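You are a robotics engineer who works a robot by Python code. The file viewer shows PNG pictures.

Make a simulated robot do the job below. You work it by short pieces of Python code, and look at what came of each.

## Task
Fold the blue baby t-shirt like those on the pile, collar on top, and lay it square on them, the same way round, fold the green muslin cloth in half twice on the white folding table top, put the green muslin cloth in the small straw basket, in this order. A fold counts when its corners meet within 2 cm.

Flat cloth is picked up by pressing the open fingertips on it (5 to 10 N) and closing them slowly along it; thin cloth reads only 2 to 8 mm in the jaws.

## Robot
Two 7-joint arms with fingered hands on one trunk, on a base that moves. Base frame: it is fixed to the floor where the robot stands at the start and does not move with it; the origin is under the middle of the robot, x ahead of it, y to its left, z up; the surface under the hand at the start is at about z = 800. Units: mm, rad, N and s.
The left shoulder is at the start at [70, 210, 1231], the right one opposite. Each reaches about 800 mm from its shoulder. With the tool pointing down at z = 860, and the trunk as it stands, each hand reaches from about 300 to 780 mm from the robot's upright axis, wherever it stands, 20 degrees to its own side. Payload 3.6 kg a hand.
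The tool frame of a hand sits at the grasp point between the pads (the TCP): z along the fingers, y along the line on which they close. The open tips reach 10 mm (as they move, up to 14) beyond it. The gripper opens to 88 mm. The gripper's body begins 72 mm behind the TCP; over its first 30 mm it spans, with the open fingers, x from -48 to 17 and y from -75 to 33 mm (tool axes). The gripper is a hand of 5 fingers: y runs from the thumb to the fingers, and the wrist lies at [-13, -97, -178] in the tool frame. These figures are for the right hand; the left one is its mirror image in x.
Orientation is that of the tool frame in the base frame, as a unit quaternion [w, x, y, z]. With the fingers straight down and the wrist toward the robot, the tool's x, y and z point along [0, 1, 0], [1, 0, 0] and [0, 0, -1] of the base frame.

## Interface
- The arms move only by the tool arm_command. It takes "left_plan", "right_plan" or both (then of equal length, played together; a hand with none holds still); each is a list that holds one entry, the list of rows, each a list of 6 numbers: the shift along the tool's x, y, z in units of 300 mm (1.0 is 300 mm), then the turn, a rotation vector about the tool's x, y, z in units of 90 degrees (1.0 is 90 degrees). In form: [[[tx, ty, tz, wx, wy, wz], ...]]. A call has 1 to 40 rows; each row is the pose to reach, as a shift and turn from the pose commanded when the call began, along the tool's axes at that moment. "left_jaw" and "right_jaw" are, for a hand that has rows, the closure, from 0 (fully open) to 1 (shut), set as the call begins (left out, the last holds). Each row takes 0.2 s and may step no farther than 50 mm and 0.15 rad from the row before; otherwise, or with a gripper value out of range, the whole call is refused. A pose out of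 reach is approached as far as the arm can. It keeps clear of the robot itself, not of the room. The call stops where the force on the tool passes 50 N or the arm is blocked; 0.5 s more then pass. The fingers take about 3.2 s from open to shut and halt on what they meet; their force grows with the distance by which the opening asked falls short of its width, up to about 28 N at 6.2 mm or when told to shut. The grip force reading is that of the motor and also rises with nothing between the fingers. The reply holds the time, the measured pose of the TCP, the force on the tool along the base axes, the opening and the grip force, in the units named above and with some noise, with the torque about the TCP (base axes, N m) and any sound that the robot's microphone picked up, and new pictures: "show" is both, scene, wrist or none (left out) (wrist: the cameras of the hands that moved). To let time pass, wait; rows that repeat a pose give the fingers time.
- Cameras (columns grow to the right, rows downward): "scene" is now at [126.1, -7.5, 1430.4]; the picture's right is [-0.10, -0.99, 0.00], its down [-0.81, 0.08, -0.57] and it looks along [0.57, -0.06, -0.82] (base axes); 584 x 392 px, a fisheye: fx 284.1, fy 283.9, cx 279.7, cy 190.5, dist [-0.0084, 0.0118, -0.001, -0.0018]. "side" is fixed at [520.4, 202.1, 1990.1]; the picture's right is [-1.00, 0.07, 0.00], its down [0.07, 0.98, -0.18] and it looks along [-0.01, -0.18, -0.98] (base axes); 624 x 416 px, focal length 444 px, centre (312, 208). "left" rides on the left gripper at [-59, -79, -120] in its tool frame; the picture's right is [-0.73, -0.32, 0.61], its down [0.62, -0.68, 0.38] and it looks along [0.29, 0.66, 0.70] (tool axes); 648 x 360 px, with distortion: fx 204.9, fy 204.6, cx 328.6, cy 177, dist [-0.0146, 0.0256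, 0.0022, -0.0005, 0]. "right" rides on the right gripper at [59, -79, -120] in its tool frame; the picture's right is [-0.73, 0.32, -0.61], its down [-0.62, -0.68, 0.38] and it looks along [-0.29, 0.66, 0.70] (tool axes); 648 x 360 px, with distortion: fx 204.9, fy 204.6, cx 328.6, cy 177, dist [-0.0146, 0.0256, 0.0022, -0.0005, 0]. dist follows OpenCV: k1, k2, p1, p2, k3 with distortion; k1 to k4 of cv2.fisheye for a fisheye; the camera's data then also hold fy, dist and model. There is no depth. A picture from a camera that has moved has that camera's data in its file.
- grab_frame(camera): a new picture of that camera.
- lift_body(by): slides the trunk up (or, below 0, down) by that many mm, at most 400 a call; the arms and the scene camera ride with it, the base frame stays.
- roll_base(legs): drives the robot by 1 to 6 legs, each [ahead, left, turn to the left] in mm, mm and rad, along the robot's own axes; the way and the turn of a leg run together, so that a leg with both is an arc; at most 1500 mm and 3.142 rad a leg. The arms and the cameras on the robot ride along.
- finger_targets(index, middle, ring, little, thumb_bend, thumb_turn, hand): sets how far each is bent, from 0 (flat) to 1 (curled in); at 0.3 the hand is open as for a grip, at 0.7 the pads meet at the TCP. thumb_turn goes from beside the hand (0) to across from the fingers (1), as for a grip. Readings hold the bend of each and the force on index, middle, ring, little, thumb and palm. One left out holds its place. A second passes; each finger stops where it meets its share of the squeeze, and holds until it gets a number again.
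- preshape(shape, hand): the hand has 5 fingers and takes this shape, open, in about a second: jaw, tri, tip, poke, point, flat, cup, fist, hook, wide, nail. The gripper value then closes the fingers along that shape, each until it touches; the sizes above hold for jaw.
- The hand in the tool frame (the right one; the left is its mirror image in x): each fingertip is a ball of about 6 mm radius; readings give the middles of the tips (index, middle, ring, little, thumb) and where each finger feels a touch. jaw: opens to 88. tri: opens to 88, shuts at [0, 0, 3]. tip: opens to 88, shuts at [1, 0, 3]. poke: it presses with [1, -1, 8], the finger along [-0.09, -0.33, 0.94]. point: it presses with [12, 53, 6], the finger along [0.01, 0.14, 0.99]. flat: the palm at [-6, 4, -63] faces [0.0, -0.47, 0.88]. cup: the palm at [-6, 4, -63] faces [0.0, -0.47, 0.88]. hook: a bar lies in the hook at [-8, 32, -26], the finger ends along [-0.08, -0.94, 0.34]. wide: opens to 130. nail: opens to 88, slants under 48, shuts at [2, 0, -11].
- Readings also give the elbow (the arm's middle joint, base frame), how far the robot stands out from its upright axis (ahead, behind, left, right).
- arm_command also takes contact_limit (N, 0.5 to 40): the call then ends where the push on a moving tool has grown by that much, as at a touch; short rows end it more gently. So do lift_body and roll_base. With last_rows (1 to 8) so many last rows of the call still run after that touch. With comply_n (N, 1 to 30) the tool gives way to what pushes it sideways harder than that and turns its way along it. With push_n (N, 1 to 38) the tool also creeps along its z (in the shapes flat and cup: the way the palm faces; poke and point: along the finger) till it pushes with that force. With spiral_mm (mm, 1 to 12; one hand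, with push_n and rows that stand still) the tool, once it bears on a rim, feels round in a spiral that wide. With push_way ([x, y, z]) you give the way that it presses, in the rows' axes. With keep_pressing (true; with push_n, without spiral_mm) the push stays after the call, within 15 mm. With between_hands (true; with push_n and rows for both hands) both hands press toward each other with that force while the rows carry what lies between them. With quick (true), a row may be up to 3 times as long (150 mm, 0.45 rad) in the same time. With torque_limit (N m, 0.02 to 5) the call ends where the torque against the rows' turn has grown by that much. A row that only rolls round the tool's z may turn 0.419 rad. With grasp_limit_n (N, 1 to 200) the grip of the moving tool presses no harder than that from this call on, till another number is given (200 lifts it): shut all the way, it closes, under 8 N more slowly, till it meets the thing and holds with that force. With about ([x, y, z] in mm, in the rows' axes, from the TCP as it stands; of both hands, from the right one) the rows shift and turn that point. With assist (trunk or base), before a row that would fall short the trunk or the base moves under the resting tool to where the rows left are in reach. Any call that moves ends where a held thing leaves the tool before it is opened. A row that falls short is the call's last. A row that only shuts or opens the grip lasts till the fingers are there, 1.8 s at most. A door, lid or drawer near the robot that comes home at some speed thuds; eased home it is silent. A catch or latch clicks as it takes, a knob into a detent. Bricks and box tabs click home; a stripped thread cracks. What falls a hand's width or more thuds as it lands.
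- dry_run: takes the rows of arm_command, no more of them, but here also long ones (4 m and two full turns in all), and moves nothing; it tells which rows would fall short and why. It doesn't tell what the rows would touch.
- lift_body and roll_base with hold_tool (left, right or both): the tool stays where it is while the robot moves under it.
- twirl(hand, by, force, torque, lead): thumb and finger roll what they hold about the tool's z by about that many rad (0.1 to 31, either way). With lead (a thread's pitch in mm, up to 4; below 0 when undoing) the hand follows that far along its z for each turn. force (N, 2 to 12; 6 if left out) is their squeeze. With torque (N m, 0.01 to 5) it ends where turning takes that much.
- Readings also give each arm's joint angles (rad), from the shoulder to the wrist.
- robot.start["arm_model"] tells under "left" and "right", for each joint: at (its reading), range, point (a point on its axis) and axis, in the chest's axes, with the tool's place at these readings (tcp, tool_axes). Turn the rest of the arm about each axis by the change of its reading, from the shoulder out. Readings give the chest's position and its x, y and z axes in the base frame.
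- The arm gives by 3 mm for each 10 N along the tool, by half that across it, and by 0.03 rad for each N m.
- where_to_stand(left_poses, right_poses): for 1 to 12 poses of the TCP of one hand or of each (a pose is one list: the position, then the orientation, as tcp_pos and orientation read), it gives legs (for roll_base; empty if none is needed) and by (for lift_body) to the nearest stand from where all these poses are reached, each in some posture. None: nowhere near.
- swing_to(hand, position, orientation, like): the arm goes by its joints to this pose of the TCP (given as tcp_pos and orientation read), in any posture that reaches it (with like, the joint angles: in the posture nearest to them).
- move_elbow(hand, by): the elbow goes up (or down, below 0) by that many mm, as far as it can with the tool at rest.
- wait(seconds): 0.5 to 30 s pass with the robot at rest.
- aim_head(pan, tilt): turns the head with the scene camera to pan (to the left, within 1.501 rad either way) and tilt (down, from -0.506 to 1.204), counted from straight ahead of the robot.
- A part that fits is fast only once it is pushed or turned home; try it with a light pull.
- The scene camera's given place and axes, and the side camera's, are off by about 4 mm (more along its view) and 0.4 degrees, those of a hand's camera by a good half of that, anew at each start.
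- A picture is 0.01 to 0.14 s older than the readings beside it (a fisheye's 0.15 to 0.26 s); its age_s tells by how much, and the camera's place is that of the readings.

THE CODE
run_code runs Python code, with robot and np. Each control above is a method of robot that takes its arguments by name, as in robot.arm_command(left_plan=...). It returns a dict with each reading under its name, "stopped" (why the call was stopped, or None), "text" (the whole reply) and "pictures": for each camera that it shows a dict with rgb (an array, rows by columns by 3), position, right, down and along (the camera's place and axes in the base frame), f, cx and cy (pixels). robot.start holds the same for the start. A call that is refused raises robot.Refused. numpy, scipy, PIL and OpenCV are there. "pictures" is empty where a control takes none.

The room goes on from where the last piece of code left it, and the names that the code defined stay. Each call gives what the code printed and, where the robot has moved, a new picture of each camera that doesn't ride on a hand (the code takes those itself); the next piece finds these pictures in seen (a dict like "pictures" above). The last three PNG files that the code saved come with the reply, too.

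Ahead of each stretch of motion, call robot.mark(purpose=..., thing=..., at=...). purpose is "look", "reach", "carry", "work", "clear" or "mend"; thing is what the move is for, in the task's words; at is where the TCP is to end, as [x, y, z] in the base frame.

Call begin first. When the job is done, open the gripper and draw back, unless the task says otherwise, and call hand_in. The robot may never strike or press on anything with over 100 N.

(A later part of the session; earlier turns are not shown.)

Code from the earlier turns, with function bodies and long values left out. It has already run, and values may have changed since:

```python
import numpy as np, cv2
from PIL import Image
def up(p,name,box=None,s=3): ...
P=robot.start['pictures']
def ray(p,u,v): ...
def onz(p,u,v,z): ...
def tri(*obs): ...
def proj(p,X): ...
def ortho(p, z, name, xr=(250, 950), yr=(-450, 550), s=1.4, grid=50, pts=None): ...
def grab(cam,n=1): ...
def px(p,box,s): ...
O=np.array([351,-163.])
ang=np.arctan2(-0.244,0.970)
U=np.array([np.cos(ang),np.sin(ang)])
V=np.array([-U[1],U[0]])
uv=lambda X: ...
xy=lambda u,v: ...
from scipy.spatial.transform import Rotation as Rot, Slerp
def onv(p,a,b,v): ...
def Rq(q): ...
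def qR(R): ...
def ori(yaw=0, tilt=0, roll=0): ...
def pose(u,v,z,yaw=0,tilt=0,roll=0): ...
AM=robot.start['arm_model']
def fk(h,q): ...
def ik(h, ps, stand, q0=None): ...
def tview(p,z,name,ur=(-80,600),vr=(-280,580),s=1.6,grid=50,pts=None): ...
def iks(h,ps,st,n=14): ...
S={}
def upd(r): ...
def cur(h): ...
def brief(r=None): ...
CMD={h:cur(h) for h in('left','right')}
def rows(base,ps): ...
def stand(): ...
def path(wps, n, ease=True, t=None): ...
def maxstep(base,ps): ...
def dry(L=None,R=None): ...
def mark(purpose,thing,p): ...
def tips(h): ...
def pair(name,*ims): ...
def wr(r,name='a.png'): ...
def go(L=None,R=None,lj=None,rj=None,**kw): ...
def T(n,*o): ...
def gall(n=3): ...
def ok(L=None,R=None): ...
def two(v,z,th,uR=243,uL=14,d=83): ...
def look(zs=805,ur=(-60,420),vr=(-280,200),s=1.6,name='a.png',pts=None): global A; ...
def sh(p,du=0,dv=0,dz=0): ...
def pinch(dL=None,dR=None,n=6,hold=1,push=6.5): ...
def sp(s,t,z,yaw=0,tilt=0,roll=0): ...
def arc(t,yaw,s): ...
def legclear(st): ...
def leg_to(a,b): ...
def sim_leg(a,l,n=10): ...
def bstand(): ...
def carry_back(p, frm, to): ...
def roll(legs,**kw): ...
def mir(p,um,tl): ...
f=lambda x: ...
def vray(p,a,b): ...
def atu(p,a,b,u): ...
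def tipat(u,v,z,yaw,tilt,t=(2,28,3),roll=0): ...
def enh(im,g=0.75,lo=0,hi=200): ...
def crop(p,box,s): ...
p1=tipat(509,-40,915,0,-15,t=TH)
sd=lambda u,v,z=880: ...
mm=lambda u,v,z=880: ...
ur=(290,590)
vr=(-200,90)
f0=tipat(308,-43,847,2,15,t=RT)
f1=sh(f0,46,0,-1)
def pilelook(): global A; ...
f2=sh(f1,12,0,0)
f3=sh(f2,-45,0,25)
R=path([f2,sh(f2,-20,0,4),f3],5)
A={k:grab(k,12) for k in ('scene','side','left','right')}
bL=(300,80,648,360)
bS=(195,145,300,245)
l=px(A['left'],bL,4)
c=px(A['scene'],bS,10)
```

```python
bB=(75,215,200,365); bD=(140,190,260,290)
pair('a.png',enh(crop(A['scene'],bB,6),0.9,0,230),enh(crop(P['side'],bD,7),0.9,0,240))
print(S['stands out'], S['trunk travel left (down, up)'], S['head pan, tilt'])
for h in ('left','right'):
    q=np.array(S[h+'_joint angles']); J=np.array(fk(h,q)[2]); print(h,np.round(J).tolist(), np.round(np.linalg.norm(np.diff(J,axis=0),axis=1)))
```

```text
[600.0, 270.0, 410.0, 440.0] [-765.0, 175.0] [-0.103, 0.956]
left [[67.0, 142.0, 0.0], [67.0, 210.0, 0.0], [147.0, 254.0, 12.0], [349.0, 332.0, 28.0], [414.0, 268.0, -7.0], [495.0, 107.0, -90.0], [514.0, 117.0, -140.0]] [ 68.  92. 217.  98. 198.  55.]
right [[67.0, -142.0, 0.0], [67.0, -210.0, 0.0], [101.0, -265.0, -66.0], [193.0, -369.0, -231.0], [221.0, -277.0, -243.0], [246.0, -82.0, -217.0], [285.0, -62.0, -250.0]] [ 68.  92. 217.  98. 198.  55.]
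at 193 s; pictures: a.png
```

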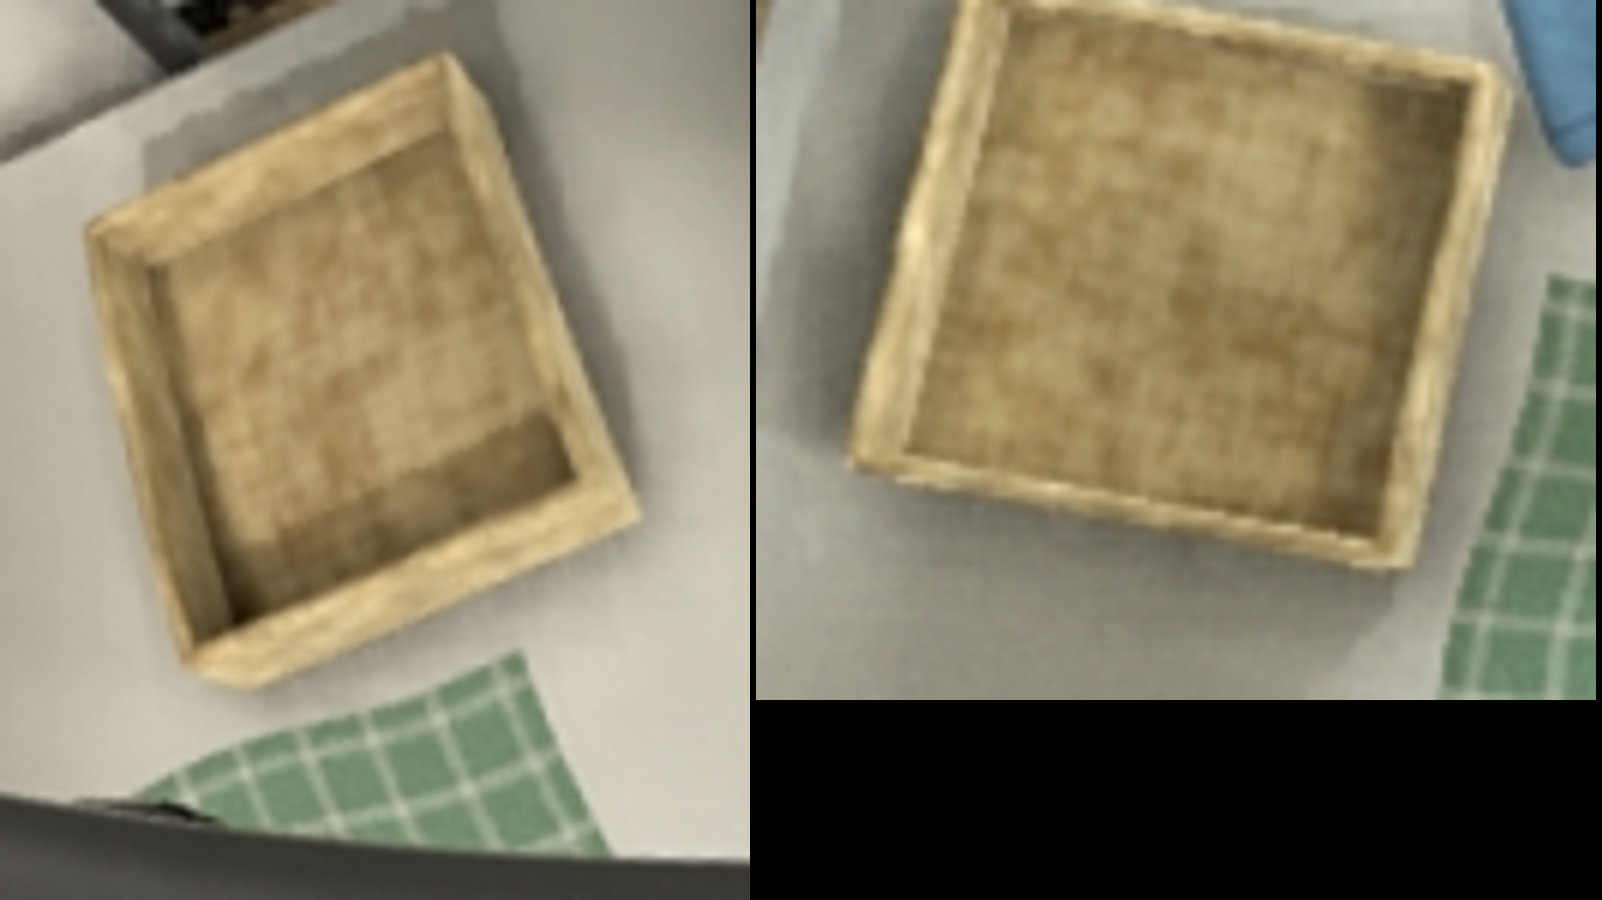

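```python
c=px(A['scene'],bB,6); d_=px(P['side'],bD,7); d=lambda a,b:d_(a-756,b)
for nm,ab in (('wall foot R',(640,515)),('wall foot L',(250,690)),('muslin FR',(522,652))): print(nm,uv(onz(*c(*ab),801)))
print('muslin FR side',uv(onz(*d(1550,272),802)))
T('rim FL',c(88,228),d(848,465)); T('rim NL',c(188,662),d(1408,570)); T('rim NR',c(600,478),d(1503,65)); 
T('floor FL',c(165,265),d(905,452)); T('floor FR',c(450,130),d(1007,12))
def simpath(h,ps,st,q0):
    out=[];q=np.array(q0)
    for p in ps:
        q,e,el=ik(h,p,st,q); out.append((q,e,el))
    return out
def summ(o,h):
    rg=np.array(AM[h]['range']); Q=np.array([x[0] for x in o]); m=np.minimum(Q-rg[:,0],rg[:,1]-Q).min(0); E=np.array([x[2] for x in o],float)
    return f"err {max(x[1] for x in o):.0f} marg {m.min():.2f}(j{m.argmin()+1}) elb v {E[:,1].min():.0f}..{E[:,1].max():.0f} z {E[:,2].min():.0f}..{E[:,2].max():.0f} u {E[:,0].min():.0f}..{E[:,0].max():.0f}"
def arc(v0,v1,yaw): return path([pose(238,v0,811,yaw),pose(200,v0,860,yaw),pose(125,(v0+v1)/2,895,yaw),pose(55,v1,860,yaw),pose(22,v1,815,yaw)],10,ease=False)
qL=np.array([0.7,0.4,-1.3,1.4,0.1,-1.0,1.0])
mirq=lambda q:q
for stn in ((-330,170,15),(-330,200,10),(-360,200,15),(-300,170,20),(-330,220,20),(-350,150,25),(-380,220,15)):
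    s4=(*stn,1231)
    oL=simpath('left',[pose(238,517,811,0)]+arc(517,521,0),s4,qL); oR=simpath('right',[pose(238,271,811,0)]+arc(271,277,0),s4,S['right_joint angles'])
    print(stn,legclear(np.array(stn,float)),'\n  L',summ(oL,'left'),'\n  R',summ(oR,'right'))
```

```text
wall foot R [287.9 187.3]
wall foot L [287.2 372.6]
muslin FR [257.3 253.4]
muslin FR side [261.3 258.3]
rim FL [498.  378.3] 834.9 [0.0, 0.0]
rim NL [289.3 378.3] 838.7 [4.5, 4.5]
rim NR [289.8 188. ] 843.8 [2.2, 2.2]
floor FL [497.4 368.4] 782.6 [0.9, 0.9]
floor FR [482.5 200.3] 813.0 [5.7, 5.7]
(-330, 170, 15) [217, 180] 
  L err 0 marg 0.43(j6) elb v 575..672 z 1065..1109 u -311..-138 
  R err 0 marg 0.05(j6) elb v -21..114 z 1011..1235 u 4..96
(-330, 200, 10) [236, 158] 
  L err 0 marg 0.39(j4) elb v 614..705 z 1068..1123 u -281..-128 
  R err 0 marg 0.05(j6) elb v -22..106 z 1012..1228 u -11..80
(-360, 200, 15) [259, 190] 
  L err 0 marg 0.37(j6) elb v 570..684 z 1064..1083 u -314..-139 
  R err 0 marg 0.05(j6) elb v -21..94 z 1020..1221 u -17..67
(-300, 170, 20) [210, 163] 
  L err 0 marg 0.42(j6) elb v 582..670 z 1062..1102 u -315..-137 
  R err 0 marg 0.05(j6) elb v -21..168 z 1059..1260 u 89..141
(-330, 220, 20) [268, 163] 
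  L err 0 marg 0.32(j6) elb v 594..698 z 1058..1075 u -309..-136 
  R err 5 marg 0.05(j3) elb v -21..154 z 1012..1253 u 15..113
(-350, 150, 25) [227, 224] 
  L err 0 marg 0.32(j6) elb v 477..603 z 1029..1082 u -357..-131 
  R err 0 marg 0.05(j6) elb v -21..127 z 1015..1241 u 20..106
(-380, 220, 15) [287, 199] 
  L err 0 marg 0.32(j6) elb v 562..689 z 1055..1071 u -316..-139 
  R err 0 marg 0.05(j6) elb v -20..76 z 1026..1207 u -31..46
at 193 s; pictures: none, as the robot has not moved
```

```python
st=(*bstand(),1231)
p_start=pose(299,-190,965,70)
Rp=path([p_start,pose(270,-85,890,22,10),f0],36)
o=simpath('right',Rp,st,[1.27,0.96,-1.46,1.87,1.86,-1.03,-0.89]); print(np.round(o[-1][0],2),o[-1][2],'actual [0.41,0.65,-1.37,2.22,-0.26,-1.16,1.11] (-41,-298,992)')
o=simpath('right',path([f0,f2],8),st,[0.41,0.65,-1.37,2.22,-0.26,-1.16,1.11]); print(np.round(o[-1][0],2),o[-1][2],'actual [0.52,0.55,-1.33,2.06,-0.14,-1.11,1.07] (2,-285,993)')
o=simpath('left',path([pose(492,0,979,-25),p1],16),st,[1.79,0.64,-2.08,1.93,0.88,-1.03,1.57]); print(np.round(o[-1][0],2),o[-1][2],'actual [1.6,0.35,-2.01,1.35,1.27,-1.11,1.57] (402,233,1226)')
print(np.round(AM['left']['at'],2),np.round(AM['right']['at'],2))
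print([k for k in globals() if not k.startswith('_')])
```

```text
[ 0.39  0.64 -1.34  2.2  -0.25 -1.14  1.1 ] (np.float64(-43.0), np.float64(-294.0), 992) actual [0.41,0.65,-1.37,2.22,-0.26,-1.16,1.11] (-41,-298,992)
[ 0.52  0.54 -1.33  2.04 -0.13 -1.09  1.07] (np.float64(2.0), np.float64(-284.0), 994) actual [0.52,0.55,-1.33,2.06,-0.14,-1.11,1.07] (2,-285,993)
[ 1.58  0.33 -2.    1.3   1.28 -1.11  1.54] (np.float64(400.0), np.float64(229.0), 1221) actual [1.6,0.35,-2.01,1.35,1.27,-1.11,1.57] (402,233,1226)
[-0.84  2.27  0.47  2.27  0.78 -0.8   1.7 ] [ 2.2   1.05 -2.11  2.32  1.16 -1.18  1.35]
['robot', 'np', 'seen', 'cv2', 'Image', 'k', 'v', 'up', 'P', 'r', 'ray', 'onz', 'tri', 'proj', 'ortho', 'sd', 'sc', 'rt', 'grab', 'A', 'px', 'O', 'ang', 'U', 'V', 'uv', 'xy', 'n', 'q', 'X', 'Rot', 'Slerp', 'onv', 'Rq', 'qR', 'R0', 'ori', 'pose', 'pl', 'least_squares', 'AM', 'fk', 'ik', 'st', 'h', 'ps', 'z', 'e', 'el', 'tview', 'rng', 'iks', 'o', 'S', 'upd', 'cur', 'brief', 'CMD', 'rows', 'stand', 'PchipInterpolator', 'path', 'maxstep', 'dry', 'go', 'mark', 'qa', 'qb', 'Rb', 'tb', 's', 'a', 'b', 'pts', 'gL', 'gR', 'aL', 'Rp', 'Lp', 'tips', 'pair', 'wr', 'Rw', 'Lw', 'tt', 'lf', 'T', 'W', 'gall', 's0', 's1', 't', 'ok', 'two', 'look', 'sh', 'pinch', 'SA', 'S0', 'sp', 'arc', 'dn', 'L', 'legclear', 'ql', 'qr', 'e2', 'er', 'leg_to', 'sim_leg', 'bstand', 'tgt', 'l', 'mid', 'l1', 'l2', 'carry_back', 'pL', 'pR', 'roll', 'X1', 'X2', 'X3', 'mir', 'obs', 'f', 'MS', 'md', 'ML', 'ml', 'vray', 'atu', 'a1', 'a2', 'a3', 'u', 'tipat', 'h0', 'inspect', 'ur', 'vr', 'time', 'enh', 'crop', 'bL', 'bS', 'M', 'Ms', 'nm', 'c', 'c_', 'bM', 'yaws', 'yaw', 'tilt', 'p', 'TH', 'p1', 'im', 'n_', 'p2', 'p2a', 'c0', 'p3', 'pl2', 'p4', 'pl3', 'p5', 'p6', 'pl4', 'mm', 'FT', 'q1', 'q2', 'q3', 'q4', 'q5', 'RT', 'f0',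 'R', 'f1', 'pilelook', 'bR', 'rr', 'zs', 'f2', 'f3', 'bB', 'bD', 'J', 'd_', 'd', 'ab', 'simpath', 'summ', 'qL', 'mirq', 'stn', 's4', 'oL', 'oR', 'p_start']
at 193 s; pictures: none, as the robot has not moved
```

```python
def _rv(a,t):
    K=np.array([[0,-a[2],a[1]],[a[2],0,-a[0]],[-a[1],a[0],0]]); return np.eye(3)+np.sin(t)*K+(1-np.cos(t))*K@K
MD={h:dict(P=np.array(AM[h]['point'],float),A=np.array([np.array(a)/np.linalg.norm(a) for a in AM[h]['axis']]),at=np.array(AM[h]['at']),rg=np.array(AM[h]['range']),tcp=np.array(AM[h]['tcp'],float),ax=np.array(AM[h]['tool_axes']).T) for h in ('left','right')}
def fkj(h,q):
    m=MD[h]; R=np.eye(3); t=np.zeros(3); pts=np.zeros((7,3)); ax=np.zeros((7,3))
    for i in range(7):
        p=m['P'][i]; pts[i]=R@p+t; ax[i]=R@m['A'][i]; Ri=_rv(m['A'][i],q[i]-m['at'][i]); t=t+R@(p-Ri@p); R=R@Ri
    return R@m['tcp']+t,R@m['ax'],pts,ax
def iki(h,ps,st,q,it=6):
    a=ang+np.radians(st[2]); Rb=_rv([0,0,1],a); tb=np.array([*xy(st[0],st[1]),st[3]]); p=Rb.T@(ps[0]-tb); Rt=Rb.T@ps[1].as_matrix(); rg=MD[h]['rg']; q=np.array(q,float)
    for k in range(it):
        x,R,pts,ax=fkj(h,q); E=Rt@R.T; w=0.5*np.array([E[2,1]-E[1,2],E[0,2]-E[2,0],E[1,0]-E[0,1]]); e=np.r_[p-x,200*w]
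        if np.linalg.norm(e)<0.3: break
        J=np.vstack([np.cross(ax,x-pts).T,200*ax.T]); free=np.ones(7,bool)
        for _ in range(3):
            Jf=J*free; dq=Jf.T@np.linalg.solve(Jf@Jf.T+25*np.eye(6),e); n=np.abs(dq).max(); dq*=min(1,0.4/n)
            bad=((q+dq<rg[:,0]+.05)&(dq<0))|((q+dq>rg[:,1]-.05)&(dq>0))
            if not bad.any(): break
            free&=~bad
        q=np.clip(q+dq,rg[:,0]+.05,rg[:,1]-.05)
    el=Rb@pts[3]+tb
    return q,float(np.linalg.norm(e)),(*uv(el),el[2])
def simpath(h,ps,st,q0,it=8):
    out=[];q=np.array(q0)
    for p in ps:
        r=iki(h,p,st,q,it); q=r[0]; out.append(r)
    return out
o=simpath('right',Rp,st,[1.27,0.96,-1.46,1.87,1.86,-1.03,-0.89]); print(np.round(o[-1][0],2),np.round(o[-1][2]))
def seeds(h,p,st):
    out=[]
    for q0 in ([0.2,0.0,-0.6,1.5,0,-1,0.3],[0.4,0.2,-1.0,1.5,0,-1,0.7],[0.6,0.4,-1.3,1.5,0.2,-1,1.0],[1.0,0.5,-1.6,1.5,0.7,-1,1.0],[1.4,0.6,-1.9,1.6,1.1,-1,1.0]):
        q,e,el=iki(h,p,st,q0,40)
        if e<1: out.append(q)
    return out
def best(h,ps,st,vmax=505):
    res=[]
    for q in seeds(h,ps[0],st):
        o=simpath(h,ps,st,q); rg=MD[h]['rg']; Q=np.array([x[0] for x in o]); E=np.array([x[2] for x in o]); m=np.minimum(Q-rg[:,0],rg[:,1]-Q); m[:,3]-=0.35
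        sc=min(m.min(),0.35)-max(x[1] for x in o)/10*(max(x[1] for x in o)>1)-max(0,E[:,1].max()-vmax)/200
        res.append((sc,q,o))
    return max(res,key=lambda x:x[0]) if res else (-9,None,None)
import itertools,time
t0=time.time(); out=[]
F1L=[pose(238,517,811,0)]+arc(517,521,0); F1R=[pose(238,271,811,5)]+arc(271,277,5)
for u,v,hd,z in itertools.product((-420,-370,-320),(130,180,230),(5,15,25),(1231,1310)):
    s4=(u,v,hd,z); a=best('left',F1L,s4); b=best('right',F1R,s4); out.append((min(a[0],b[0]),s4,a,b))
out.sort(key=lambda x:-x[0]); print(time.time()-t0)
for sc_,s4,a,b in out[:8]: print(round(sc_,2),s4,'\n  L',np.round(a[1],2),summ(a[2],'left'),'\n  R',np.round(b[1],2),summ(b[2],'right'))
```

```text
[ 0.43  0.65 -1.38  2.2  -0.25 -1.15  1.13] [ -36. -299.  997.]
3.8619508743286133
0.08 (-320, 130, 15, 1310) 
  L [ 0.67  0.25 -0.44  0.7   0.65 -0.67 -0.29] err 0 marg 0.38(j6) elb v 466..536 z 1062..1092 u -359..-125 
  R [ 0.57 -0.07 -0.78  0.93 -0.2  -1.01  1.04] err 0 marg 0.08(j6) elb v -0..54 z 1016..1065 u -248..-36
0.05 (-320, 130, 5, 1310) 
  L [ 0.45  0.46 -0.33  0.98  0.65 -0.72 -0.14] err 0 marg 0.43(j6) elb v 487..555 z 1069..1090 u -352..-136 
  R [ 0.7  -0.32 -0.87  0.54 -0.21 -0.83  1.04] err 0 marg 0.07(j6) elb v 4..60 z 1017..1106 u -245..-47
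0.04 (-320, 130, 25, 1231) 
  L [ 0.8   0.1  -0.48  0.78  0.55 -0.87 -0.24] err 0 marg 0.11(j6) elb v 466..519 z 969..1036 u -366..-141 
  R [ 1.23  0.42 -1.88  1.45  0.58 -1.16  1.81] err 0 marg 0.05(j6) elb v -19..137 z 1127..1250 u 86..134
0.04 (-320, 180, 15, 1310) 
  L [ 0.6   0.2  -0.45  0.85  0.48 -0.72 -0.1 ] err 0 marg 0.31(j6) elb v 498..558 z 1045..1075 u -362..-137 
  R [ 0.87  0.25 -1.54  1.14  0.28 -1.02  1.5 ] err 0 marg 0.06(j6) elb v -29..98 z 1115..1248 u 38..97
0.01 (-370, 130, 15, 1231) 
  L [ 0.84  0.2  -0.39  0.66  0.58 -0.82 -0.26] err 0 marg 0.15(j6) elb v 463..532 z 978..1050 u -367..-137 
  R [ 1.22  0.1  -1.86  0.99  0.71 -0.96  1.52] err 0 marg 0.06(j6) elb v -25..44 z 1119..1194 u 28..52
-0.04 (-320, 130, 15, 1231) 
  L [ 0.61  0.32 -0.37  1.08  0.55 -0.96 -0.13] err 0 marg 0.12(j6) elb v 485..538 z 985..1006 u -367..-148 
  R [ 1.22  0.17 -1.88  1.25  0.62 -1.1   1.69] err 0 marg 0.06(j6) elb v -25..93 z 1119..1233 u 66..101
-0.05 (-370, 130, 5, 1231) 
  L [ 0.62  0.43 -0.27  0.99  0.59 -0.92 -0.14] err 0 marg 0.17(j6) elb v 482..549 z 995..1018 u -367..-146 
  R [ 1.17 -0.23 -1.85  0.6   0.8  -0.84  1.29] err 0 marg 0.06(j6) elb v -25..45 z 1110..1165 u -28..12
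-0.11 (-320, 230, 25, 1310) 
  L [ 0.74 -0.09 -0.56  0.56  0.39 -0.62 -0.09] err 0 marg 0.26(j6) elb v 506..561 z 1022..1103 u -365..-127 
  R [ 0.16  0.12 -0.25  1.46 -0.23 -1.06  0.68] err 0 marg 0.10(j6) elb v 57..106 z 1005..1030 u -298..-89
at 193 s; pictures: none, as the robot has not moved
```

```python
def armpts(h,q,st):
    a=ang+np.radians(st[2]); Rb=_rv([0,0,1],a); tb=np.array([*xy(st[0],st[1]),st[3]]); pts=fkj(h,q)[2]
    W_=[pts[1],pts[2],(pts[2]+pts[3])/2,pts[3],pts[4],(pts[4]+pts[5])/2,pts[5]]
    X=np.array([Rb@w+tb for w in W_]); return np.c_[(X[:,:2]-O)@U,(X[:,:2]-O)@V,X[:,2]]
RAD=np.array([85,70,65,76,60,55,55])
def bedclear(h,q,st):
    X=armpts(h,q,st)
    beam=np.hypot(np.maximum(578-X[:,1],0),np.maximum(1180-X[:,2],0))-RAD
    post=np.hypot(np.maximum(577-X[:,1],0),np.maximum(X[:,0]+312,0))-RAD
    return min(beam.min(),post.min())
def bodyclear(h,q):
    pts=fkj(h,q)[2]; X=np.array([pts[3],pts[4],(pts[4]+pts[5])/2,pts[5]])
    d=np.maximum(np.abs(X-[0,0,-40])-[125,150,130],0); return (np.linalg.norm(d,axis=1)-[76,60,55,55]).min()
def score(h,o,st):
    rg=MD[h]['rg']; Q=np.array([x[0] for x in o]); m=np.minimum(Q-rg[:,0],rg[:,1]-Q); m[:,3]=np.minimum(Q[:,3]-0.45,rg[3,1]-Q[:,3]); e=max(x[1] for x in o)
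    bc=min(bedclear(h,q,st) for q in Q); sb=min(bodyclear(h,q) for q in Q)
    return min(m.min(),0.35,bc/200,sb/100+0.05)-(e>1)*e/10,bc,sb
def best(h,ps,st):
    res=[]
    for q in seeds(h,ps[0],st):
        o=simpath(h,ps,st,q); s_=score(h,o,st); res.append((s_[0],q,o,s_))
    return max(res,key=lambda x:x[0]) if res else (-9,None,None,None)
def arc(v0,v1,yaw,tl=22): return path([pose(238,v0,811,yaw),pose(200,v0,860,yaw,3),pose(125,(v0+v1)/2,895,yaw,11),pose(55,v1,860,yaw,tl-3),pose(20,v1,815,yaw,tl)],10,ease=False)
out=[]
F1L=[pose(238,517,811,10)]+arc(517,521,10); F1R=[pose(238,271,811,10)]+arc(271,277,10)
for u,v,hd,z in itertools.product((-400,-360,-320,-280),(90,130,170,210),(5,15,25,35),(1231,1300)):
    s4=(u,v,hd,z); a=best('left',F1L,s4); b=best('right',F1R,s4); out.append((min(a[0],b[0]),s4,a,b))
out.sort(key=lambda x:-x[0])
def show(out,n=6):
    for sc_,s4,a,b in out[:n]: print(round(sc_,2),s4,'\n  L',np.round(a[1],2),summ(a[2],'left'),np.round(a[3][1:]),'\n  R',np.round(b[1],2),summ(b[2],'right'),np.round(b[3][1:]))
show(out); print(); show([o for o in out if o[1][3]==1231],3)
```

```text
0.15 (-280, 90, 25, 1300) 
  L [ 0.71  0.14 -0.45  0.69  0.49 -0.69 -0.14] err 0 marg 0.49(j6) elb v 429..464 z 1034..1085 u -405..-123 [ 38. 112.] 
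  R [ 0.29 -0.15 -0.36  1.24 -0.46 -1.07  0.76] err 0 marg 0.15(j6) elb v -39..27 z 1000..1019 u -207..-52 [307.  47.]
0.11 (-320, 90, 15, 1300) 
  L [ 0.69  0.26 -0.35  0.68  0.51 -0.68 -0.12] err 0 marg 0.52(j6) elb v 432..478 z 1042..1087 u -406..-123 [ 23. 129.] 
  R [ 0.55 -0.29 -0.42  0.79 -0.46 -0.89  0.78] err 0 marg 0.11(j2) elb v -27..46 z 1003..1067 u -243..-58 [307.  37.]
0.11 (-280, 90, 15, 1300) 
  L [ 0.5   0.35 -0.33  1.    0.48 -0.78 -0.02] err 0 marg 0.49(j6) elb v 446..482 z 1043..1059 u -400..-136 [ 21. 127.] 
  R [ 0.39 -0.29 -0.46  1.01 -0.5  -0.98  0.77] err 0 marg 0.12(j2) elb v -34..35 z 1005..1042 u -223..-55 [307.  36.]
0.1 (-280, 130, 25, 1300) 
  L [ 0.62  0.11 -0.46  0.84  0.35 -0.75 -0.  ] err 0 marg 0.45(j6) elb v 453..482 z 1022..1068 u -411..-135 [ 21. 100.] 
  R [ 0.21 -0.07 -0.35  1.38 -0.39 -1.09  0.71] err 0 marg 0.15(j6) elb v -34..34 z 995..1008 u -222..-60 [307.  50.]
0.08 (-280, 170, 35, 1300) 
  L [ 0.76 -0.16 -0.57  0.53  0.29 -0.63  0.  ] err 0 marg 0.24(j2) elb v 458..484 z 1008..1100 u -417..-125 [19. 77.] 
  R [ 0.02  0.15 -0.22  1.65 -0.27 -1.14  0.75] err 0 marg 0.11(j6) elb v -34..26 z 994..1020 u -213..-53 [307.  47.]
0.08 (-360, 90, 15, 1231) 
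  L [ 0.82  0.23 -0.32  0.68  0.45 -0.82 -0.1 ] err 0 marg 0.33(j6) elb v 432..480 z 969..1047 u -423..-135 [ 21. 138.] 
  R [ 0.76 -0.12 -0.79  0.87 -0.04 -1.08  0.89] err 0 marg 0.08(j6) elb v -27..36 z 931..1027 u -257..-39 [307.  36.]

0.08 (-360, 90, 15, 1231) 
  L [ 0.82  0.23 -0.32  0.68  0.45 -0.82 -0.1 ] err 0 marg 0.33(j6) elb v 432..480 z 969..1047 u -423..-135 [ 21. 138.] 
  R [ 0.76 -0.12 -0.79  0.87 -0.04 -1.08  0.89] err 0 marg 0.08(j6) elb v -27..36 z 931..1027 u -257..-39 [307.  36.]
0.07 (-280, 130, 35, 1231) 
  L [ 0.75 -0.05 -0.53  0.84  0.34 -0.89 -0.02] err 0 marg 0.26(j6) elb v 446..472 z 948..1026 u -422..-143 [31. 93.] 
  R [ 0.09 -0.22  0.01  1.76 -0.47 -1.25  0.39] err 0 marg 0.07(j2) elb v -18..84 z 936..973 u -272..-96 [307.  12.]
0.07 (-320, 130, 25, 1231) 
  L [ 0.75  0.07 -0.43  0.84  0.33 -0.89  0.01] err 0 marg 0.26(j6) elb v 454..486 z 952..1026 u -425..-144 [ 16. 107.] 
  R [ 0.34 -0.03 -0.34  1.47 -0.28 -1.26  0.62] err 0 marg 0.07(j6) elb v -12..76 z 937..951 u -285..-63 [307.  39.]
at 193 s; pictures: none, as the robot has not moved
```

```python
def arcv(u0,u1,yaw,tl=20,v0=513,v1=295): 
    m=(v0+v1)/2; return [pose(u0,v0,811,yaw)]+path([pose(u0,v0,811,yaw),pose(u0,v0-35,860,yaw,3),pose((u0+u1)/2,m,895,yaw,tl/2),pose(u1,v1+35,860,yaw,tl-3),pose(u1,v1,815,yaw,tl)],10,ease=False)
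out=[]
for yl,yr in ((80,100),):
  F1L=arcv(5,2,yl); F1R=arcv(248,244,yr)
  for u,v,hd,z in itertools.product((-300,-240,-180,-120),(-80,-30,20,70),(45,60,75,90),(1231,1300)):
    if min(legclear(np.array([u,v,hd],float)))<30: continue
    s4=(u,v,hd,z); a=best('left',F1L,s4); b=best('right',F1R,s4); out.append((min(a[0],b[0]),s4,a,b))
out.sort(key=lambda x:-x[0])
show(out); print(); show([o for o in out if o[1][3]==1231],4)
```

```text
0.11 (-180, 70, 75, 1300) 
  L [ 0.16 -0.29 -0.55  1.27 -0.6  -1.08  0.8 ] err 0 marg 0.11(j2) elb v 90..233 z 1010..1019 u -317..-247 [189.  36.] 
  R [ 0.32  0.61 -0.43  1.26  0.93 -0.78 -0.4 ] err 0 marg 0.51(j1) elb v -48..141 z 1063..1202 u 228..315 [189. 164.]
0.09 (-180, 70, 60, 1300) 
  L [ 0.06 -0.14 -0.39  1.52 -0.57 -1.17  0.83] err 0 marg 0.09(j6) elb v 119..245 z 999..1014 u -323..-259 [189.  40.] 
  R [ 0.61  0.3  -0.62  0.94  0.92 -0.8  -0.58] err 0 marg 0.52(j6) elb v -103..151 z 1061..1092 u 196..236 [189. 123.]
0.09 (-180, 70, 90, 1300) 
  L [ 0.5  -0.3  -1.17  0.96 -0.22 -1.09  1.12] err 0 marg 0.09(j2) elb v 96..285 z 1003..1056 u -320..-273 [189.  33.] 
  R [ 0.85  1.23 -1.72  1.44  0.56 -0.12  0.93] err 0 marg 0.18(j7) elb v 137..232 z 1211..1309 u 310..338 [189. 266.]
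0.09 (-240, 70, 60, 1300) 
  L [ 0.2  -0.26 -0.4   1.28 -0.65 -1.14  0.91] err 0 marg 0.09(j6) elb v 136..260 z 1012..1018 u -325..-268 [189.  38.] 
  R [ 0.76  0.28 -0.58  0.61  1.13 -0.78 -0.89] err 0 marg 0.54(j6) elb v -83..182 z 1068..1100 u 147..194 [189. 136.]
0.08 (-240, 20, 75, 1300) 
  L [ 0.61 -0.32 -0.86  0.72 -0.32 -1.01  1.14] err 0 marg 0.08(j2) elb v 114..281 z 1011..1078 u -323..-266 [189.  29.] 
  R [ 0.63  0.5  -0.45  0.72  1.16 -0.76 -0.81] err 0 marg 0.60(j6) elb v -85..173 z 1079..1120 u 160..222 [189. 161.]
0.08 (-120, 70, 45, 1300) 
  L [-0.22  0.1  -0.18  1.88 -0.43 -1.21  0.88] err 0 marg 0.08(j6) elb v 130..256 z 996..1042 u -320..-267 [189.  18.] 
  R [ 0.98  0.02 -1.59  0.67  1.47 -0.49 -0.42] err 0 marg 0.42(j2) elb v -94..166 z 1112..1167 u 240..348 [189. 125.]

-0.16 (-180, 70, 45, 1231) 
  L [-0.09 -0.29 -0.03  1.94 -0.62 -1.28  0.53] err 2 marg 0.05(j2) elb v 95..206 z 936..978 u -324..-216 [189.  -0.] 
  R [ 1.08  0.14 -1.46  0.79  1.48 -0.65 -0.46] err 0 marg 0.55(j2) elb v -92..151 z 1089..1123 u 220..303 [189. 152.]
-0.29 (-120, 70, 45, 1231) 
  L [-0.22 -0.15 -0.01  2.1  -0.48 -1.32  0.54] err 0 marg 0.06(j2) elb v 56..207 z 929..1022 u -307..-194 [189. -34.] 
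  R [ 0.88  0.13 -1.15  1.02  0.98 -0.81 -0.23] err 0 marg 0.51(j6) elb v -128..133 z 1040..1045 u 258..318 [189. 125.]
-0.94 (-180, 70, 75, 1231) 
  L [ 0.17 -0.29 -0.59  1.5  -0.55 -1.3   0.7 ] err 10 marg 0.06(j6) elb v 76..235 z 945..950 u -321..-244 [189.   6.] 
  R [ 0.29  0.65 -0.31  1.49  0.87 -0.98 -0.29] err 0 marg 0.32(j1) elb v -112..130 z 1000..1069 u 213..270 [189. 174.]
-1.19 (-180, 70, 90, 1231) 
  L [ 0.46 -0.28 -1.06  1.23 -0.25 -1.3   0.96] err 11 marg 0.06(j6) elb v 62..278 z 942..981 u -316..-266 [189. -11.] 
  R [-0.18  0.96 -0.04  1.66  1.01 -0.77 -0.11] err 0 marg 0.10(j1) elb v -89..134 z 1052..1108 u 153..299 [189. 110.]
at 193 s; pictures: none, as the robot has not moved
```

```python
def seqX(D=380,yl=-100,yr=90):
    vt=276-D; ve=531-D-30
    def one(u,yaw,sg):
        return [pose(u,278,860,yaw),pose(u,278,811,yaw)]+path([pose(u,278,811,yaw),pose(u,220,835,yaw),pose(u,vt,835,yaw),pose(u,vt+40,870,yaw,3*sg),pose(u,(vt+ve)/2,895,yaw,8*sg),pose(u,ve-35,860,yaw,13*sg),pose(u,ve,815,yaw,15*sg)],20,ease=False)
    L=one(243,yl,1); R=one(2,yr,-1); a,b=531-D-14,531-D-121
    def two_(v,yaw): return [pose(240,v,811,yaw)]+path([pose(240,v,811,yaw),pose(200,v,860,yaw,3),pose(125,v,895,yaw,10),pose(55,v,860,yaw,17),pose(20,v,815,yaw,20),pose(0,v,812,yaw,10),pose(30,v,960,yaw,15)],14,ease=False)
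    L2=two_(a,-25); R2=two_(b,25)
    L+=path([L[-1],sh(L2[0],0,0,60),L2[0]],10)+L2; R+=path([R[-1],sh(R2[0],0,0,60),R2[0]],10)+R2
    return L,R
def bestq(h,ps,st,qs):
    res=[]
    for q in qs:
        q,e,_=iki(h,ps[0],st,q,40); o=simpath(h,ps,st,q); s_=score(h,o,st); res.append((s_[0],q,o,s_))
    return max(res,key=lambda x:x[0])
qsL=[S['left_joint angles'],[1.2,0.6,-1.5,1.4,1.0,-0.7,0.0],[0.9,0.5,-1.2,1.2,0.9,-0.7,-0.4]]; qsR=[S['right_joint angles'],[1.0,0.4,-1.6,1.6,0.9,-1,0.3]]
XL,XR=seqX(); out=[]
for u,v,hd,z in itertools.product((-380,-340,-300),(0,50,100),(-5,5,15),(1231,1300)):
    s4=(u,v,hd,z); a=bestq('left',XL,s4,qsL); b=bestq('right',XR,s4,qsR); out.append((min(a[0],b[0]),s4,a,b))
out.sort(key=lambda x:-x[0])
show(out); print(); show([o for o in out if o[1][3]==1231],4)
```

```text
-4.36 (-300, 50, -5, 1300) 
  L [ 0.9   0.69 -1.17  0.88  1.9  -1.24 -1.74] err 41 marg 0.12(j4) elb v 144..491 z 1076..1159 u -191..49 [28. 42.] 
  R [ 0.91 -0.19 -1.78  1.31  0.97 -0.72 -0.03] err 0 marg 0.07(j6) elb v -400..-86 z 1055..1219 u -142..17 [366.  39.]
-4.67 (-380, 50, -5, 1231) 
  L [ 1.43  0.55 -2.2   0.69  2.77 -1.1  -1.94] err 45 marg 0.06(j6) elb v 144..438 z 974..1177 u -311..-8 [68. 81.] 
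  R [ 1.1  -0.21 -1.68  1.2   1.3  -0.78 -0.26] err 0 marg 0.12(j6) elb v -401..-83 z 1038..1155 u -159..-43 [367. 102.]
-5.32 (-340, 0, -5, 1231) 
  L [ 1.25  0.68 -1.71  0.64  2.36 -1.33 -1.92] err 50 marg 0.05(j5) elb v 99..474 z 1096..1249 u -123..48 [28. 68.] 
  R [ 0.99 -0.34 -1.63  1.13  1.12 -0.85 -0.17] err 35 marg 0.06(j2) elb v -430..-92 z 933..1190 u -334..8 [374.  -4.]
-5.37 (-300, 0, 5, 1231) 
  L [ 1.26  0.54 -1.69  0.73  2.27 -1.31 -1.86] err 52 marg 0.06(j6) elb v 118..480 z 1090..1249 u -143..43 [26. 47.] 
  R [ 0.97 -0.14 -1.61  1.44  0.89 -0.91  0.15] err 24 marg 0.05(j6) elb v -452..-106 z 932..1142 u -292..54 [367. -25.]
-5.42 (-300, 0, -5, 1300) 
  L [ 1.09  0.73 -1.66  0.75  2.33 -1.19 -1.97] err 37 marg 0.05(j6) elb v 100..456 z 1127..1266 u -46..61 [46. 62.] 
  R [ 0.74 -0.35 -1.6   1.07  0.9  -0.81 -0.23] err 55 marg 0.05(j2) elb v -433..-96 z 1007..1154 u -199..-2 [368.  35.]
-5.46 (-340, 50, -5, 1231) 
  L [ 1.14  0.67 -1.4   0.8   2.07 -1.31 -1.73] err 53 marg 0.10(j4) elb v 150..481 z 1084..1248 u -96..38 [33. 50.] 
  R [ 1.02 -0.18 -1.64  1.36  1.1  -0.85 -0.1 ] err 0 marg 0.07(j6) elb v -416..-97 z 1014..1196 u -147..-17 [366.  62.]

-4.67 (-380, 50, -5, 1231) 
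  L [ 1.43  0.55 -2.2   0.69  2.77 -1.1  -1.94] err 45 marg 0.06(j6) elb v 144..438 z 974..1177 u -311..-8 [68. 81.] 
  R [ 1.1  -0.21 -1.68  1.2   1.3  -0.78 -0.26] err 0 marg 0.12(j6) elb v -401..-83 z 1038..1155 u -159..-43 [367. 102.]
-5.32 (-340, 0, -5, 1231) 
  L [ 1.25  0.68 -1.71  0.64  2.36 -1.33 -1.92] err 50 marg 0.05(j5) elb v 99..474 z 1096..1249 u -123..48 [28. 68.] 
  R [ 0.99 -0.34 -1.63  1.13  1.12 -0.85 -0.17] err 35 marg 0.06(j2) elb v -430..-92 z 933..1190 u -334..8 [374.  -4.]
-5.37 (-300, 0, 5, 1231) 
  L [ 1.26  0.54 -1.69  0.73  2.27 -1.31 -1.86] err 52 marg 0.06(j6) elb v 118..480 z 1090..1249 u -143..43 [26. 47.] 
  R [ 0.97 -0.14 -1.61  1.44  0.89 -0.91  0.15] err 24 marg 0.05(j6) elb v -452..-106 z 932..1142 u -292..54 [367. -25.]
-5.46 (-340, 50, -5, 1231) 
  L [ 1.14  0.67 -1.4   0.8   2.07 -1.31 -1.73] err 53 marg 0.10(j4) elb v 150..481 z 1084..1248 u -96..38 [33. 50.] 
  R [ 1.02 -0.18 -1.64  1.36  1.1  -0.85 -0.1 ] err 0 marg 0.07(j6) elb v -416..-97 z 1014..1196 u -147..-17 [366.  62.]
at 193 s; pictures: none, as the robot has not moved
```

```python
def dump(h,ps,st,q0,step=1):
    o=simpath(h,ps,st,q0)
    for i in range(0,len(ps),step):
        p=ps[i];x=o[i]; print(i,np.round([*uv(p[0]),p[0][2]]),np.round(x[0],2),round(x[1]),np.round(x[2]),round(bedclear(h,x[0],st)))
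sc_,s4,a,b=out[0]; dump('left',XL,s4,a[1],2)
```

```text
0 [243. 278. 860.] [ 0.9   0.69 -1.17  0.88  1.9  -1.24 -1.74] 0 [   5.  410. 1151.] 95
2 [243. 248. 827.] [ 0.87  0.58 -1.19  0.77  1.88 -1.19 -1.78] 0 [  13.  380. 1135.] 127
4 [243. 182. 835.] [ 0.89  0.52 -1.23  0.88  1.83 -1.12 -1.61] 0 [  20.  362. 1133.] 145
6 [243.  98. 835.] [ 0.92  0.36 -1.27  0.85  1.77 -1.05 -1.48] 0 [  33.  315. 1128.] 192
8 [243.  12. 835.] [ 0.96  0.13 -1.3   0.66  1.74 -1.01 -1.44] 0 [  42.  243. 1131.] 239
10 [243. -60. 835.] [ 1.01 -0.19 -1.27  0.22  1.77 -1.01 -1.57] 15 [  36.  184. 1136.] 239
12 [ 243. -100.  835.] [ 1.   -0.19 -1.27  0.22  1.77 -0.93 -1.54] 41 [  31.  144. 1151.] 239
14 [243. -75. 862.] [ 1.04 -0.18 -1.26  0.28  1.78 -1.02 -1.52] 0 [  38.  148. 1159.] 239
16 [243. -13. 892.] [ 0.99  0.2  -1.25  0.85  1.78 -1.03 -1.33] 0 [  48.  264. 1140.] 239
18 [243.  50. 883.] [ 0.92  0.35 -1.18  0.91  1.87 -1.08 -1.48] 0 [  35.  311. 1130.] 195
20 [243. 102. 844.] [ 0.86  0.35 -1.11  0.7   1.97 -1.17 -1.75] 0 [  26.  313. 1117.] 196
22 [243. 123. 826.] [ 0.82  0.38 -1.08  0.7   1.99 -1.11 -1.75] 0 [  16.  325. 1109.] 187
24 [242. 129. 851.] [ 0.77  0.6  -1.15  1.14  1.86 -0.8  -1.25] 0 [  -6.  386. 1116.] 126
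26 [241. 134. 867.] [ 0.86  0.73 -1.37  1.43  1.4  -0.5  -0.38] 0 [  -9.  421. 1144.] 85
28 [240. 137. 871.] [ 0.79  0.73 -1.3   1.59  0.7  -0.68  0.5 ] 0 [ -17.  420. 1133.] 88
30 [240. 137. 848.] [ 0.72  0.66 -1.25  1.55  0.49 -0.8   0.74] 0 [ -22.  403. 1112.] 111
32 [240. 137. 811.] [ 0.68  0.61 -1.27  1.43  0.45 -0.71  0.73] 0 [ -26.  389. 1098.] 129
34 [195. 137. 863.] [ 0.61  0.76 -1.21  1.8   0.31 -0.86  0.88] 0 [ -52.  431. 1108.] 88
36 [132. 137. 895.] [ 0.44  0.88 -1.18  2.1   0.05 -0.94  1.05] 0 [ -93.  463. 1110.] 58
38 [ 68. 137. 870.] [ 0.18  0.91 -1.18  2.17 -0.38 -0.89  1.25] 0 [-146.  474. 1096.] 58
40 [ 22. 137. 816.] [-0.03  0.84 -1.17  2.02 -0.81 -0.79  1.5 ] 0 [-191.  464. 1076.] 78
42 [  0. 137. 813.] [ 0.02  0.85 -1.22  2.09 -0.54 -0.89  1.31] 0 [-181.  465. 1078.] 76
44 [  5. 137. 860.] [ 0.03  0.92 -1.21  2.25 -0.51 -0.97  1.27] 0 [-178.  478. 1093.] 57
46 [ 30. 137. 960.] [ 0.29  1.01 -1.29  2.39 -0.37 -1.01  1.3 ] 39 [-135.  491. 1121.] 28
at 193 s; pictures: none, as the robot has not moved
```

```python
def seqX(D=375,yl=(-100,-80),yr=(85,85)):
    vt=276-D; ve=531-D-30
    def one(u,y,sg):
        y0,y1=y
        return [pose(u,278,860,y0),pose(u,278,811,y0)]+path([pose(u,278,811,y0),pose(u,200,835,y0),pose(u,vt,835,y1),pose(u,vt+40,870,y1,3*sg),pose(u,(vt+ve)/2,895,y1,8*sg),pose(u,ve-35,860,y1,13*sg),pose(u,ve,815,y1,15*sg)],20,ease=False)
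    L=one(243,yl,1); R=one(2,yr,-1); a,b=531-D-14,531-D-121
    def two_(v,yaw): return [pose(240,v,811,yaw)]+path([pose(240,v,811,yaw),pose(200,v,860,yaw,3),pose(125,v,895,yaw,10),pose(55,v,860,yaw,17),pose(20,v,815,yaw,20),pose(0,v,812,yaw,12),pose(50,v,890,yaw,18),pose(140,v,980,yaw,25)],16,ease=False)
    L2=two_(a,-25); R2=two_(b,25)
    L+=path([L[-1],sh(L2[0],0,0,60),L2[0]],10)+L2; R+=path([R[-1],sh(R2[0],0,0,60),R2[0]],10)+R2
    return L,R
XL,XR=seqX(); out=[]
for u,v,hd,z in itertools.product((-360,-330,-300),(0,30,60),(-5,3,10),(1231,1290)):
    s4=(u,v,hd,z); a=bestq('left',XL,s4,qsL); b=bestq('right',XR,s4,qsR); out.append((min(a[0],b[0]),s4,a,b))
out.sort(key=lambda x:-x[0])
show(out); print(); show([o for o in out if o[1][3]==1231],4)
```

```text
0.11 (-300, 30, -5, 1290) 
  L [ 0.9   0.73 -1.16  0.88  1.91 -1.28 -1.77] err 0 marg 0.14(j6) elb v 182..488 z 1088..1148 u -189..46 [22. 77.] 
  R [ 0.89 -0.24 -1.76  1.29  0.87 -0.76  0.11] err 0 marg 0.12(j2) elb v -414..-91 z 1038..1191 u -134..14 [367.  73.]
0.06 (-300, 30, 3, 1231) 
  L [ 1.16  0.6  -1.43  0.88  2.04 -1.31 -1.71] err 0 marg 0.07(j4) elb v 183..499 z 1064..1157 u -148..44 [15. 55.] 
  R [ 0.92 -0.07 -1.59  1.56  0.78 -0.96  0.25] err 0 marg 0.06(j6) elb v -438..-109 z 996..1147 u -92..40 [367.  42.]
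0.06 (-330, 30, -5, 1231) 
  L [ 1.13  0.73 -1.4   0.85  2.08 -1.31 -1.74] err 0 marg 0.07(j4) elb v 184..495 z 1077..1166 u -128..44 [11. 67.] 
  R [ 0.98 -0.23 -1.63  1.35  0.96 -0.88  0.05] err 0 marg 0.15(j2) elb v -429..-101 z 1003..1134 u -128..-6 [367.  73.]
0.05 (-300, 0, 3, 1231) 
  L [ 1.27  0.62 -1.71  0.8   2.29 -1.28 -1.84] err 0 marg 0.07(j4) elb v 184..487 z 1092..1246 u -148..54 [18. 66.] 
  R [ 0.92 -0.18 -1.58  1.44  0.79 -0.95  0.22] err 0 marg 0.05(j6) elb v -452..-108 z 963..1129 u -120..43 [367.  43.]
0.05 (-330, 60, -5, 1231) 
  L [ 1.03  0.69 -1.17  0.91  1.88 -1.34 -1.63] err 0 marg 0.07(j6) elb v 170..503 z 1042..1110 u -157..34 [32. 60.] 
  R [ 1.   -0.13 -1.65  1.47  0.96 -0.88  0.08] err 0 marg 0.21(j6) elb v -413..-103 z 1014..1149 u -141..-9 [367.  76.]
0.03 (-300, 60, -5, 1290) 
  L [ 0.9   0.7  -1.18  0.94  1.89 -1.23 -1.69] err 0 marg 0.16(j4) elb v 167..497 z 1070..1144 u -178..48 [25. 69.] 
  R [ 0.9  -0.14 -1.76  1.41  0.84 -0.77  0.14] err 0 marg 0.23(j2) elb v -397..-94 z 1049..1210 u -143..14 [367.  84.]

0.06 (-300, 30, 3, 1231) 
  L [ 1.16  0.6  -1.43  0.88  2.04 -1.31 -1.71] err 0 marg 0.07(j4) elb v 183..499 z 1064..1157 u -148..44 [15. 55.] 
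  R [ 0.92 -0.07 -1.59  1.56  0.78 -0.96  0.25] err 0 marg 0.06(j6) elb v -438..-109 z 996..1147 u -92..40 [367.  42.]
0.06 (-330, 30, -5, 1231) 
  L [ 1.13  0.73 -1.4   0.85  2.08 -1.31 -1.74] err 0 marg 0.07(j4) elb v 184..495 z 1077..1166 u -128..44 [11. 67.] 
  R [ 0.98 -0.23 -1.63  1.35  0.96 -0.88  0.05] err 0 marg 0.15(j2) elb v -429..-101 z 1003..1134 u -128..-6 [367.  73.]
0.05 (-300, 0, 3, 1231) 
  L [ 1.27  0.62 -1.71  0.8   2.29 -1.28 -1.84] err 0 marg 0.07(j4) elb v 184..487 z 1092..1246 u -148..54 [18. 66.] 
  R [ 0.92 -0.18 -1.58  1.44  0.79 -0.95  0.22] err 0 marg 0.05(j6) elb v -452..-108 z 963..1129 u -120..43 [367.  43.]
0.05 (-330, 60, -5, 1231) 
  L [ 1.03  0.69 -1.17  0.91  1.88 -1.34 -1.63] err 0 marg 0.07(j6) elb v 170..503 z 1042..1110 u -157..34 [32. 60.] 
  R [ 1.   -0.13 -1.65  1.47  0.96 -0.88  0.08] err 0 marg 0.21(j6) elb v -413..-103 z 1014..1149 u -141..-9 [367.  76.]
at 193 s; pictures: none, as the robot has not moved
```

```python
def carry_to(p,frm,to,dz=0):
    Rz=Rot.from_euler('z',np.radians(to[2]-frm[2])); return (Rz.apply(p[0]-[*xy(*frm[:2]),0])+[*xy(*to[:2]),dz],Rz*p[1])
now=bstand(); out=[]
XL,XR=seqX(370)
for u,v,hd,z in itertools.product((-340,-320,-300),(0,20,40),(-8,-3,3),(1231,1280)):
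    s4=(u,v,hd,z); rs=[]
    for h,X_ in (('left',XL),('right',XR)):
        p0=carry_to(cur(h),now,s4,z-1231); ps=path([p0,X_[0]],16)+X_[:37+8]
        o=simpath(h,ps,s4,S[h+'_joint angles']); s_=score(h,o,s4); rs.append((s_[0],o[16][0],o,s_))
    out.append((min(rs[0][0],rs[1][0]),s4,*rs))
out.sort(key=lambda x:-x[0]); show(out,5); print(); show([o for o in out if o[1][3]==1231],3)
```

```text
0.14 (-300, 40, -3, 1280) 
  L [ 1.16  0.7  -1.69  0.89  2.29 -1.13 -1.82] err 0 marg 0.20(j4) elb v 179..492 z 1090..1303 u -147..70 [29. 72.] 
  R [ 0.89 -0.16 -1.71  1.39  0.82 -0.81  0.15] err 0 marg 0.21(j2) elb v -413..-97 z 1031..1183 u -130..19 [367.  75.]
0.12 (-300, 40, -8, 1280) 
  L [ 1.16  0.86 -1.74  1.02  2.34 -1.06 -1.82] err 0 marg 0.16(j4) elb v 195..491 z 1098..1304 u -126..92 [24. 68.] 
  R [ 0.89 -0.25 -1.74  1.31  0.89 -0.79  0.07] err 0 marg 0.12(j2) elb v -412..-93 z 1030..1178 u -154..4 [367.  73.]
0.09 (-340, 40, -8, 1231) 
  L [ 1.25  0.78 -1.7   0.87  2.33 -1.21 -1.79] err 0 marg 0.09(j4) elb v 184..492 z 1094..1255 u -105..55 [23. 70.] 
  R [ 0.98 -0.26 -1.63  1.3   1.02 -0.87 -0.03] err 0 marg 0.12(j2) elb v -417..-96 z 998..1129 u -193..-24 [367.  76.]
0.08 (-320, 40, -3, 1231) 
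  L [ 1.26  0.71 -1.69  0.9   2.28 -1.2  -1.76] err 0 marg 0.08(j4) elb v 187..496 z 1082..1255 u -113..57 [26. 60.] 
  R [ 0.96 -0.15 -1.62  1.46  0.9  -0.91  0.12] err 0 marg 0.13(j6) elb v -426..-105 z 998..1137 u -140..6 [367.  64.]
0.08 (-320, 20, -3, 1231) 
  L [ 1.25  0.72 -1.69  0.86  2.3  -1.24 -1.81] err 0 marg 0.08(j4) elb v 190..490 z 1095..1255 u -125..57 [25. 68.] 
  R [ 0.95 -0.22 -1.61  1.37  0.9  -0.91  0.09] err 0 marg 0.09(j6) elb v -435..-104 z 994..1127 u -140..8 [367.  63.]

0.09 (-340, 40, -8, 1231) 
  L [ 1.25  0.78 -1.7   0.87  2.33 -1.21 -1.79] err 0 marg 0.09(j4) elb v 184..492 z 1094..1255 u -105..55 [23. 70.] 
  R [ 0.98 -0.26 -1.63  1.3   1.02 -0.87 -0.03] err 0 marg 0.12(j2) elb v -417..-96 z 998..1129 u -193..-24 [367.  76.]
0.08 (-320, 40, -3, 1231) 
  L [ 1.26  0.71 -1.69  0.9   2.28 -1.2  -1.76] err 0 marg 0.08(j4) elb v 187..496 z 1082..1255 u -113..57 [26. 60.] 
  R [ 0.96 -0.15 -1.62  1.46  0.9  -0.91  0.12] err 0 marg 0.13(j6) elb v -426..-105 z 998..1137 u -140..6 [367.  64.]
0.08 (-320, 20, -3, 1231) 
  L [ 1.25  0.72 -1.69  0.86  2.3  -1.24 -1.81] err 0 marg 0.08(j4) elb v 190..490 z 1095..1255 u -125..57 [25. 68.] 
  R [ 0.95 -0.22 -1.61  1.37  0.9  -0.91  0.09] err 0 marg 0.09(j6) elb v -435..-104 z 994..1127 u -140..8 [367.  63.]
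at 193 s; pictures: none, as the robot has not moved
```

```python
now=bstand(); tgt=np.array([-305,35,-3.])
l=leg_to(now,tgt); print(np.round(l,3),[legclear(x)[0] for x in [now]+sim_leg(now,l)])
for x in sim_leg(now,l,5):
    print(np.round(x),[np.round([*uv(carry_to(cur(h),now,x,49)[0])]) for h in ('left','right')],round(bedclear('left',S['left_joint angles'],(*x,1280))))
```

```text
[-229.526 -140.031    0.368] [31, 31, 33, 37, 42, 49, 57, 66, 76, 87, 99]
[-104.  108.  -20.] [array([454.,  33.]), array([240., -25.])] 201
[-156.   95.  -16.] [array([405.,  62.]), array([197., -12.])] 181
[-207.   79.  -11.] [array([355.,  87.]), array([153.,  -2.])] 167
[-257.   59.   -7.] [array([303., 108.]), array([108.,   4.])] 158
[-305.   35.   -3.] [array([250., 125.]), array([63.,  7.])] 154
at 193 s; pictures: none, as the robot has not moved
```

```python
robot.mark(purpose='reach',thing='green muslin cloth',at=[*map(float,xy(243,278)),811.0])
r=robot.lift_body(by=49); upd(r)
r=roll([l])
A=gall(); up(A['scene'],'a.png',s=2)
```

```text
stopped: None clock 196.7
left [260.9 127. ] 990.7 yaw 25 w 25.9 gf 0.2 F [0.1, -0.2, -0.6] ff [0.1, 0.1, 0.0, 0.0, 0.0, 0.0] q [1.72, 0.48, -2.07, 1.65, 1.25, -1.18, 1.77] elb [ 74.2 348.6] 1307.0
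right [73.5  9.3] 914.7 yaw 23 w 60.8 gf 0.0 F [0.7, 0.5, 0.7] ff [0.0, 0.1, 0.1, 0.0, 0.0, 0.0] q [0.48, 0.64, -1.35, 2.26, -0.18, -1.22, 1.08] elb [-116.9 -342.9] 1046.0
[-292.7   38.2   -3. ]
at 197 s; pictures: scene, side, a.png
```

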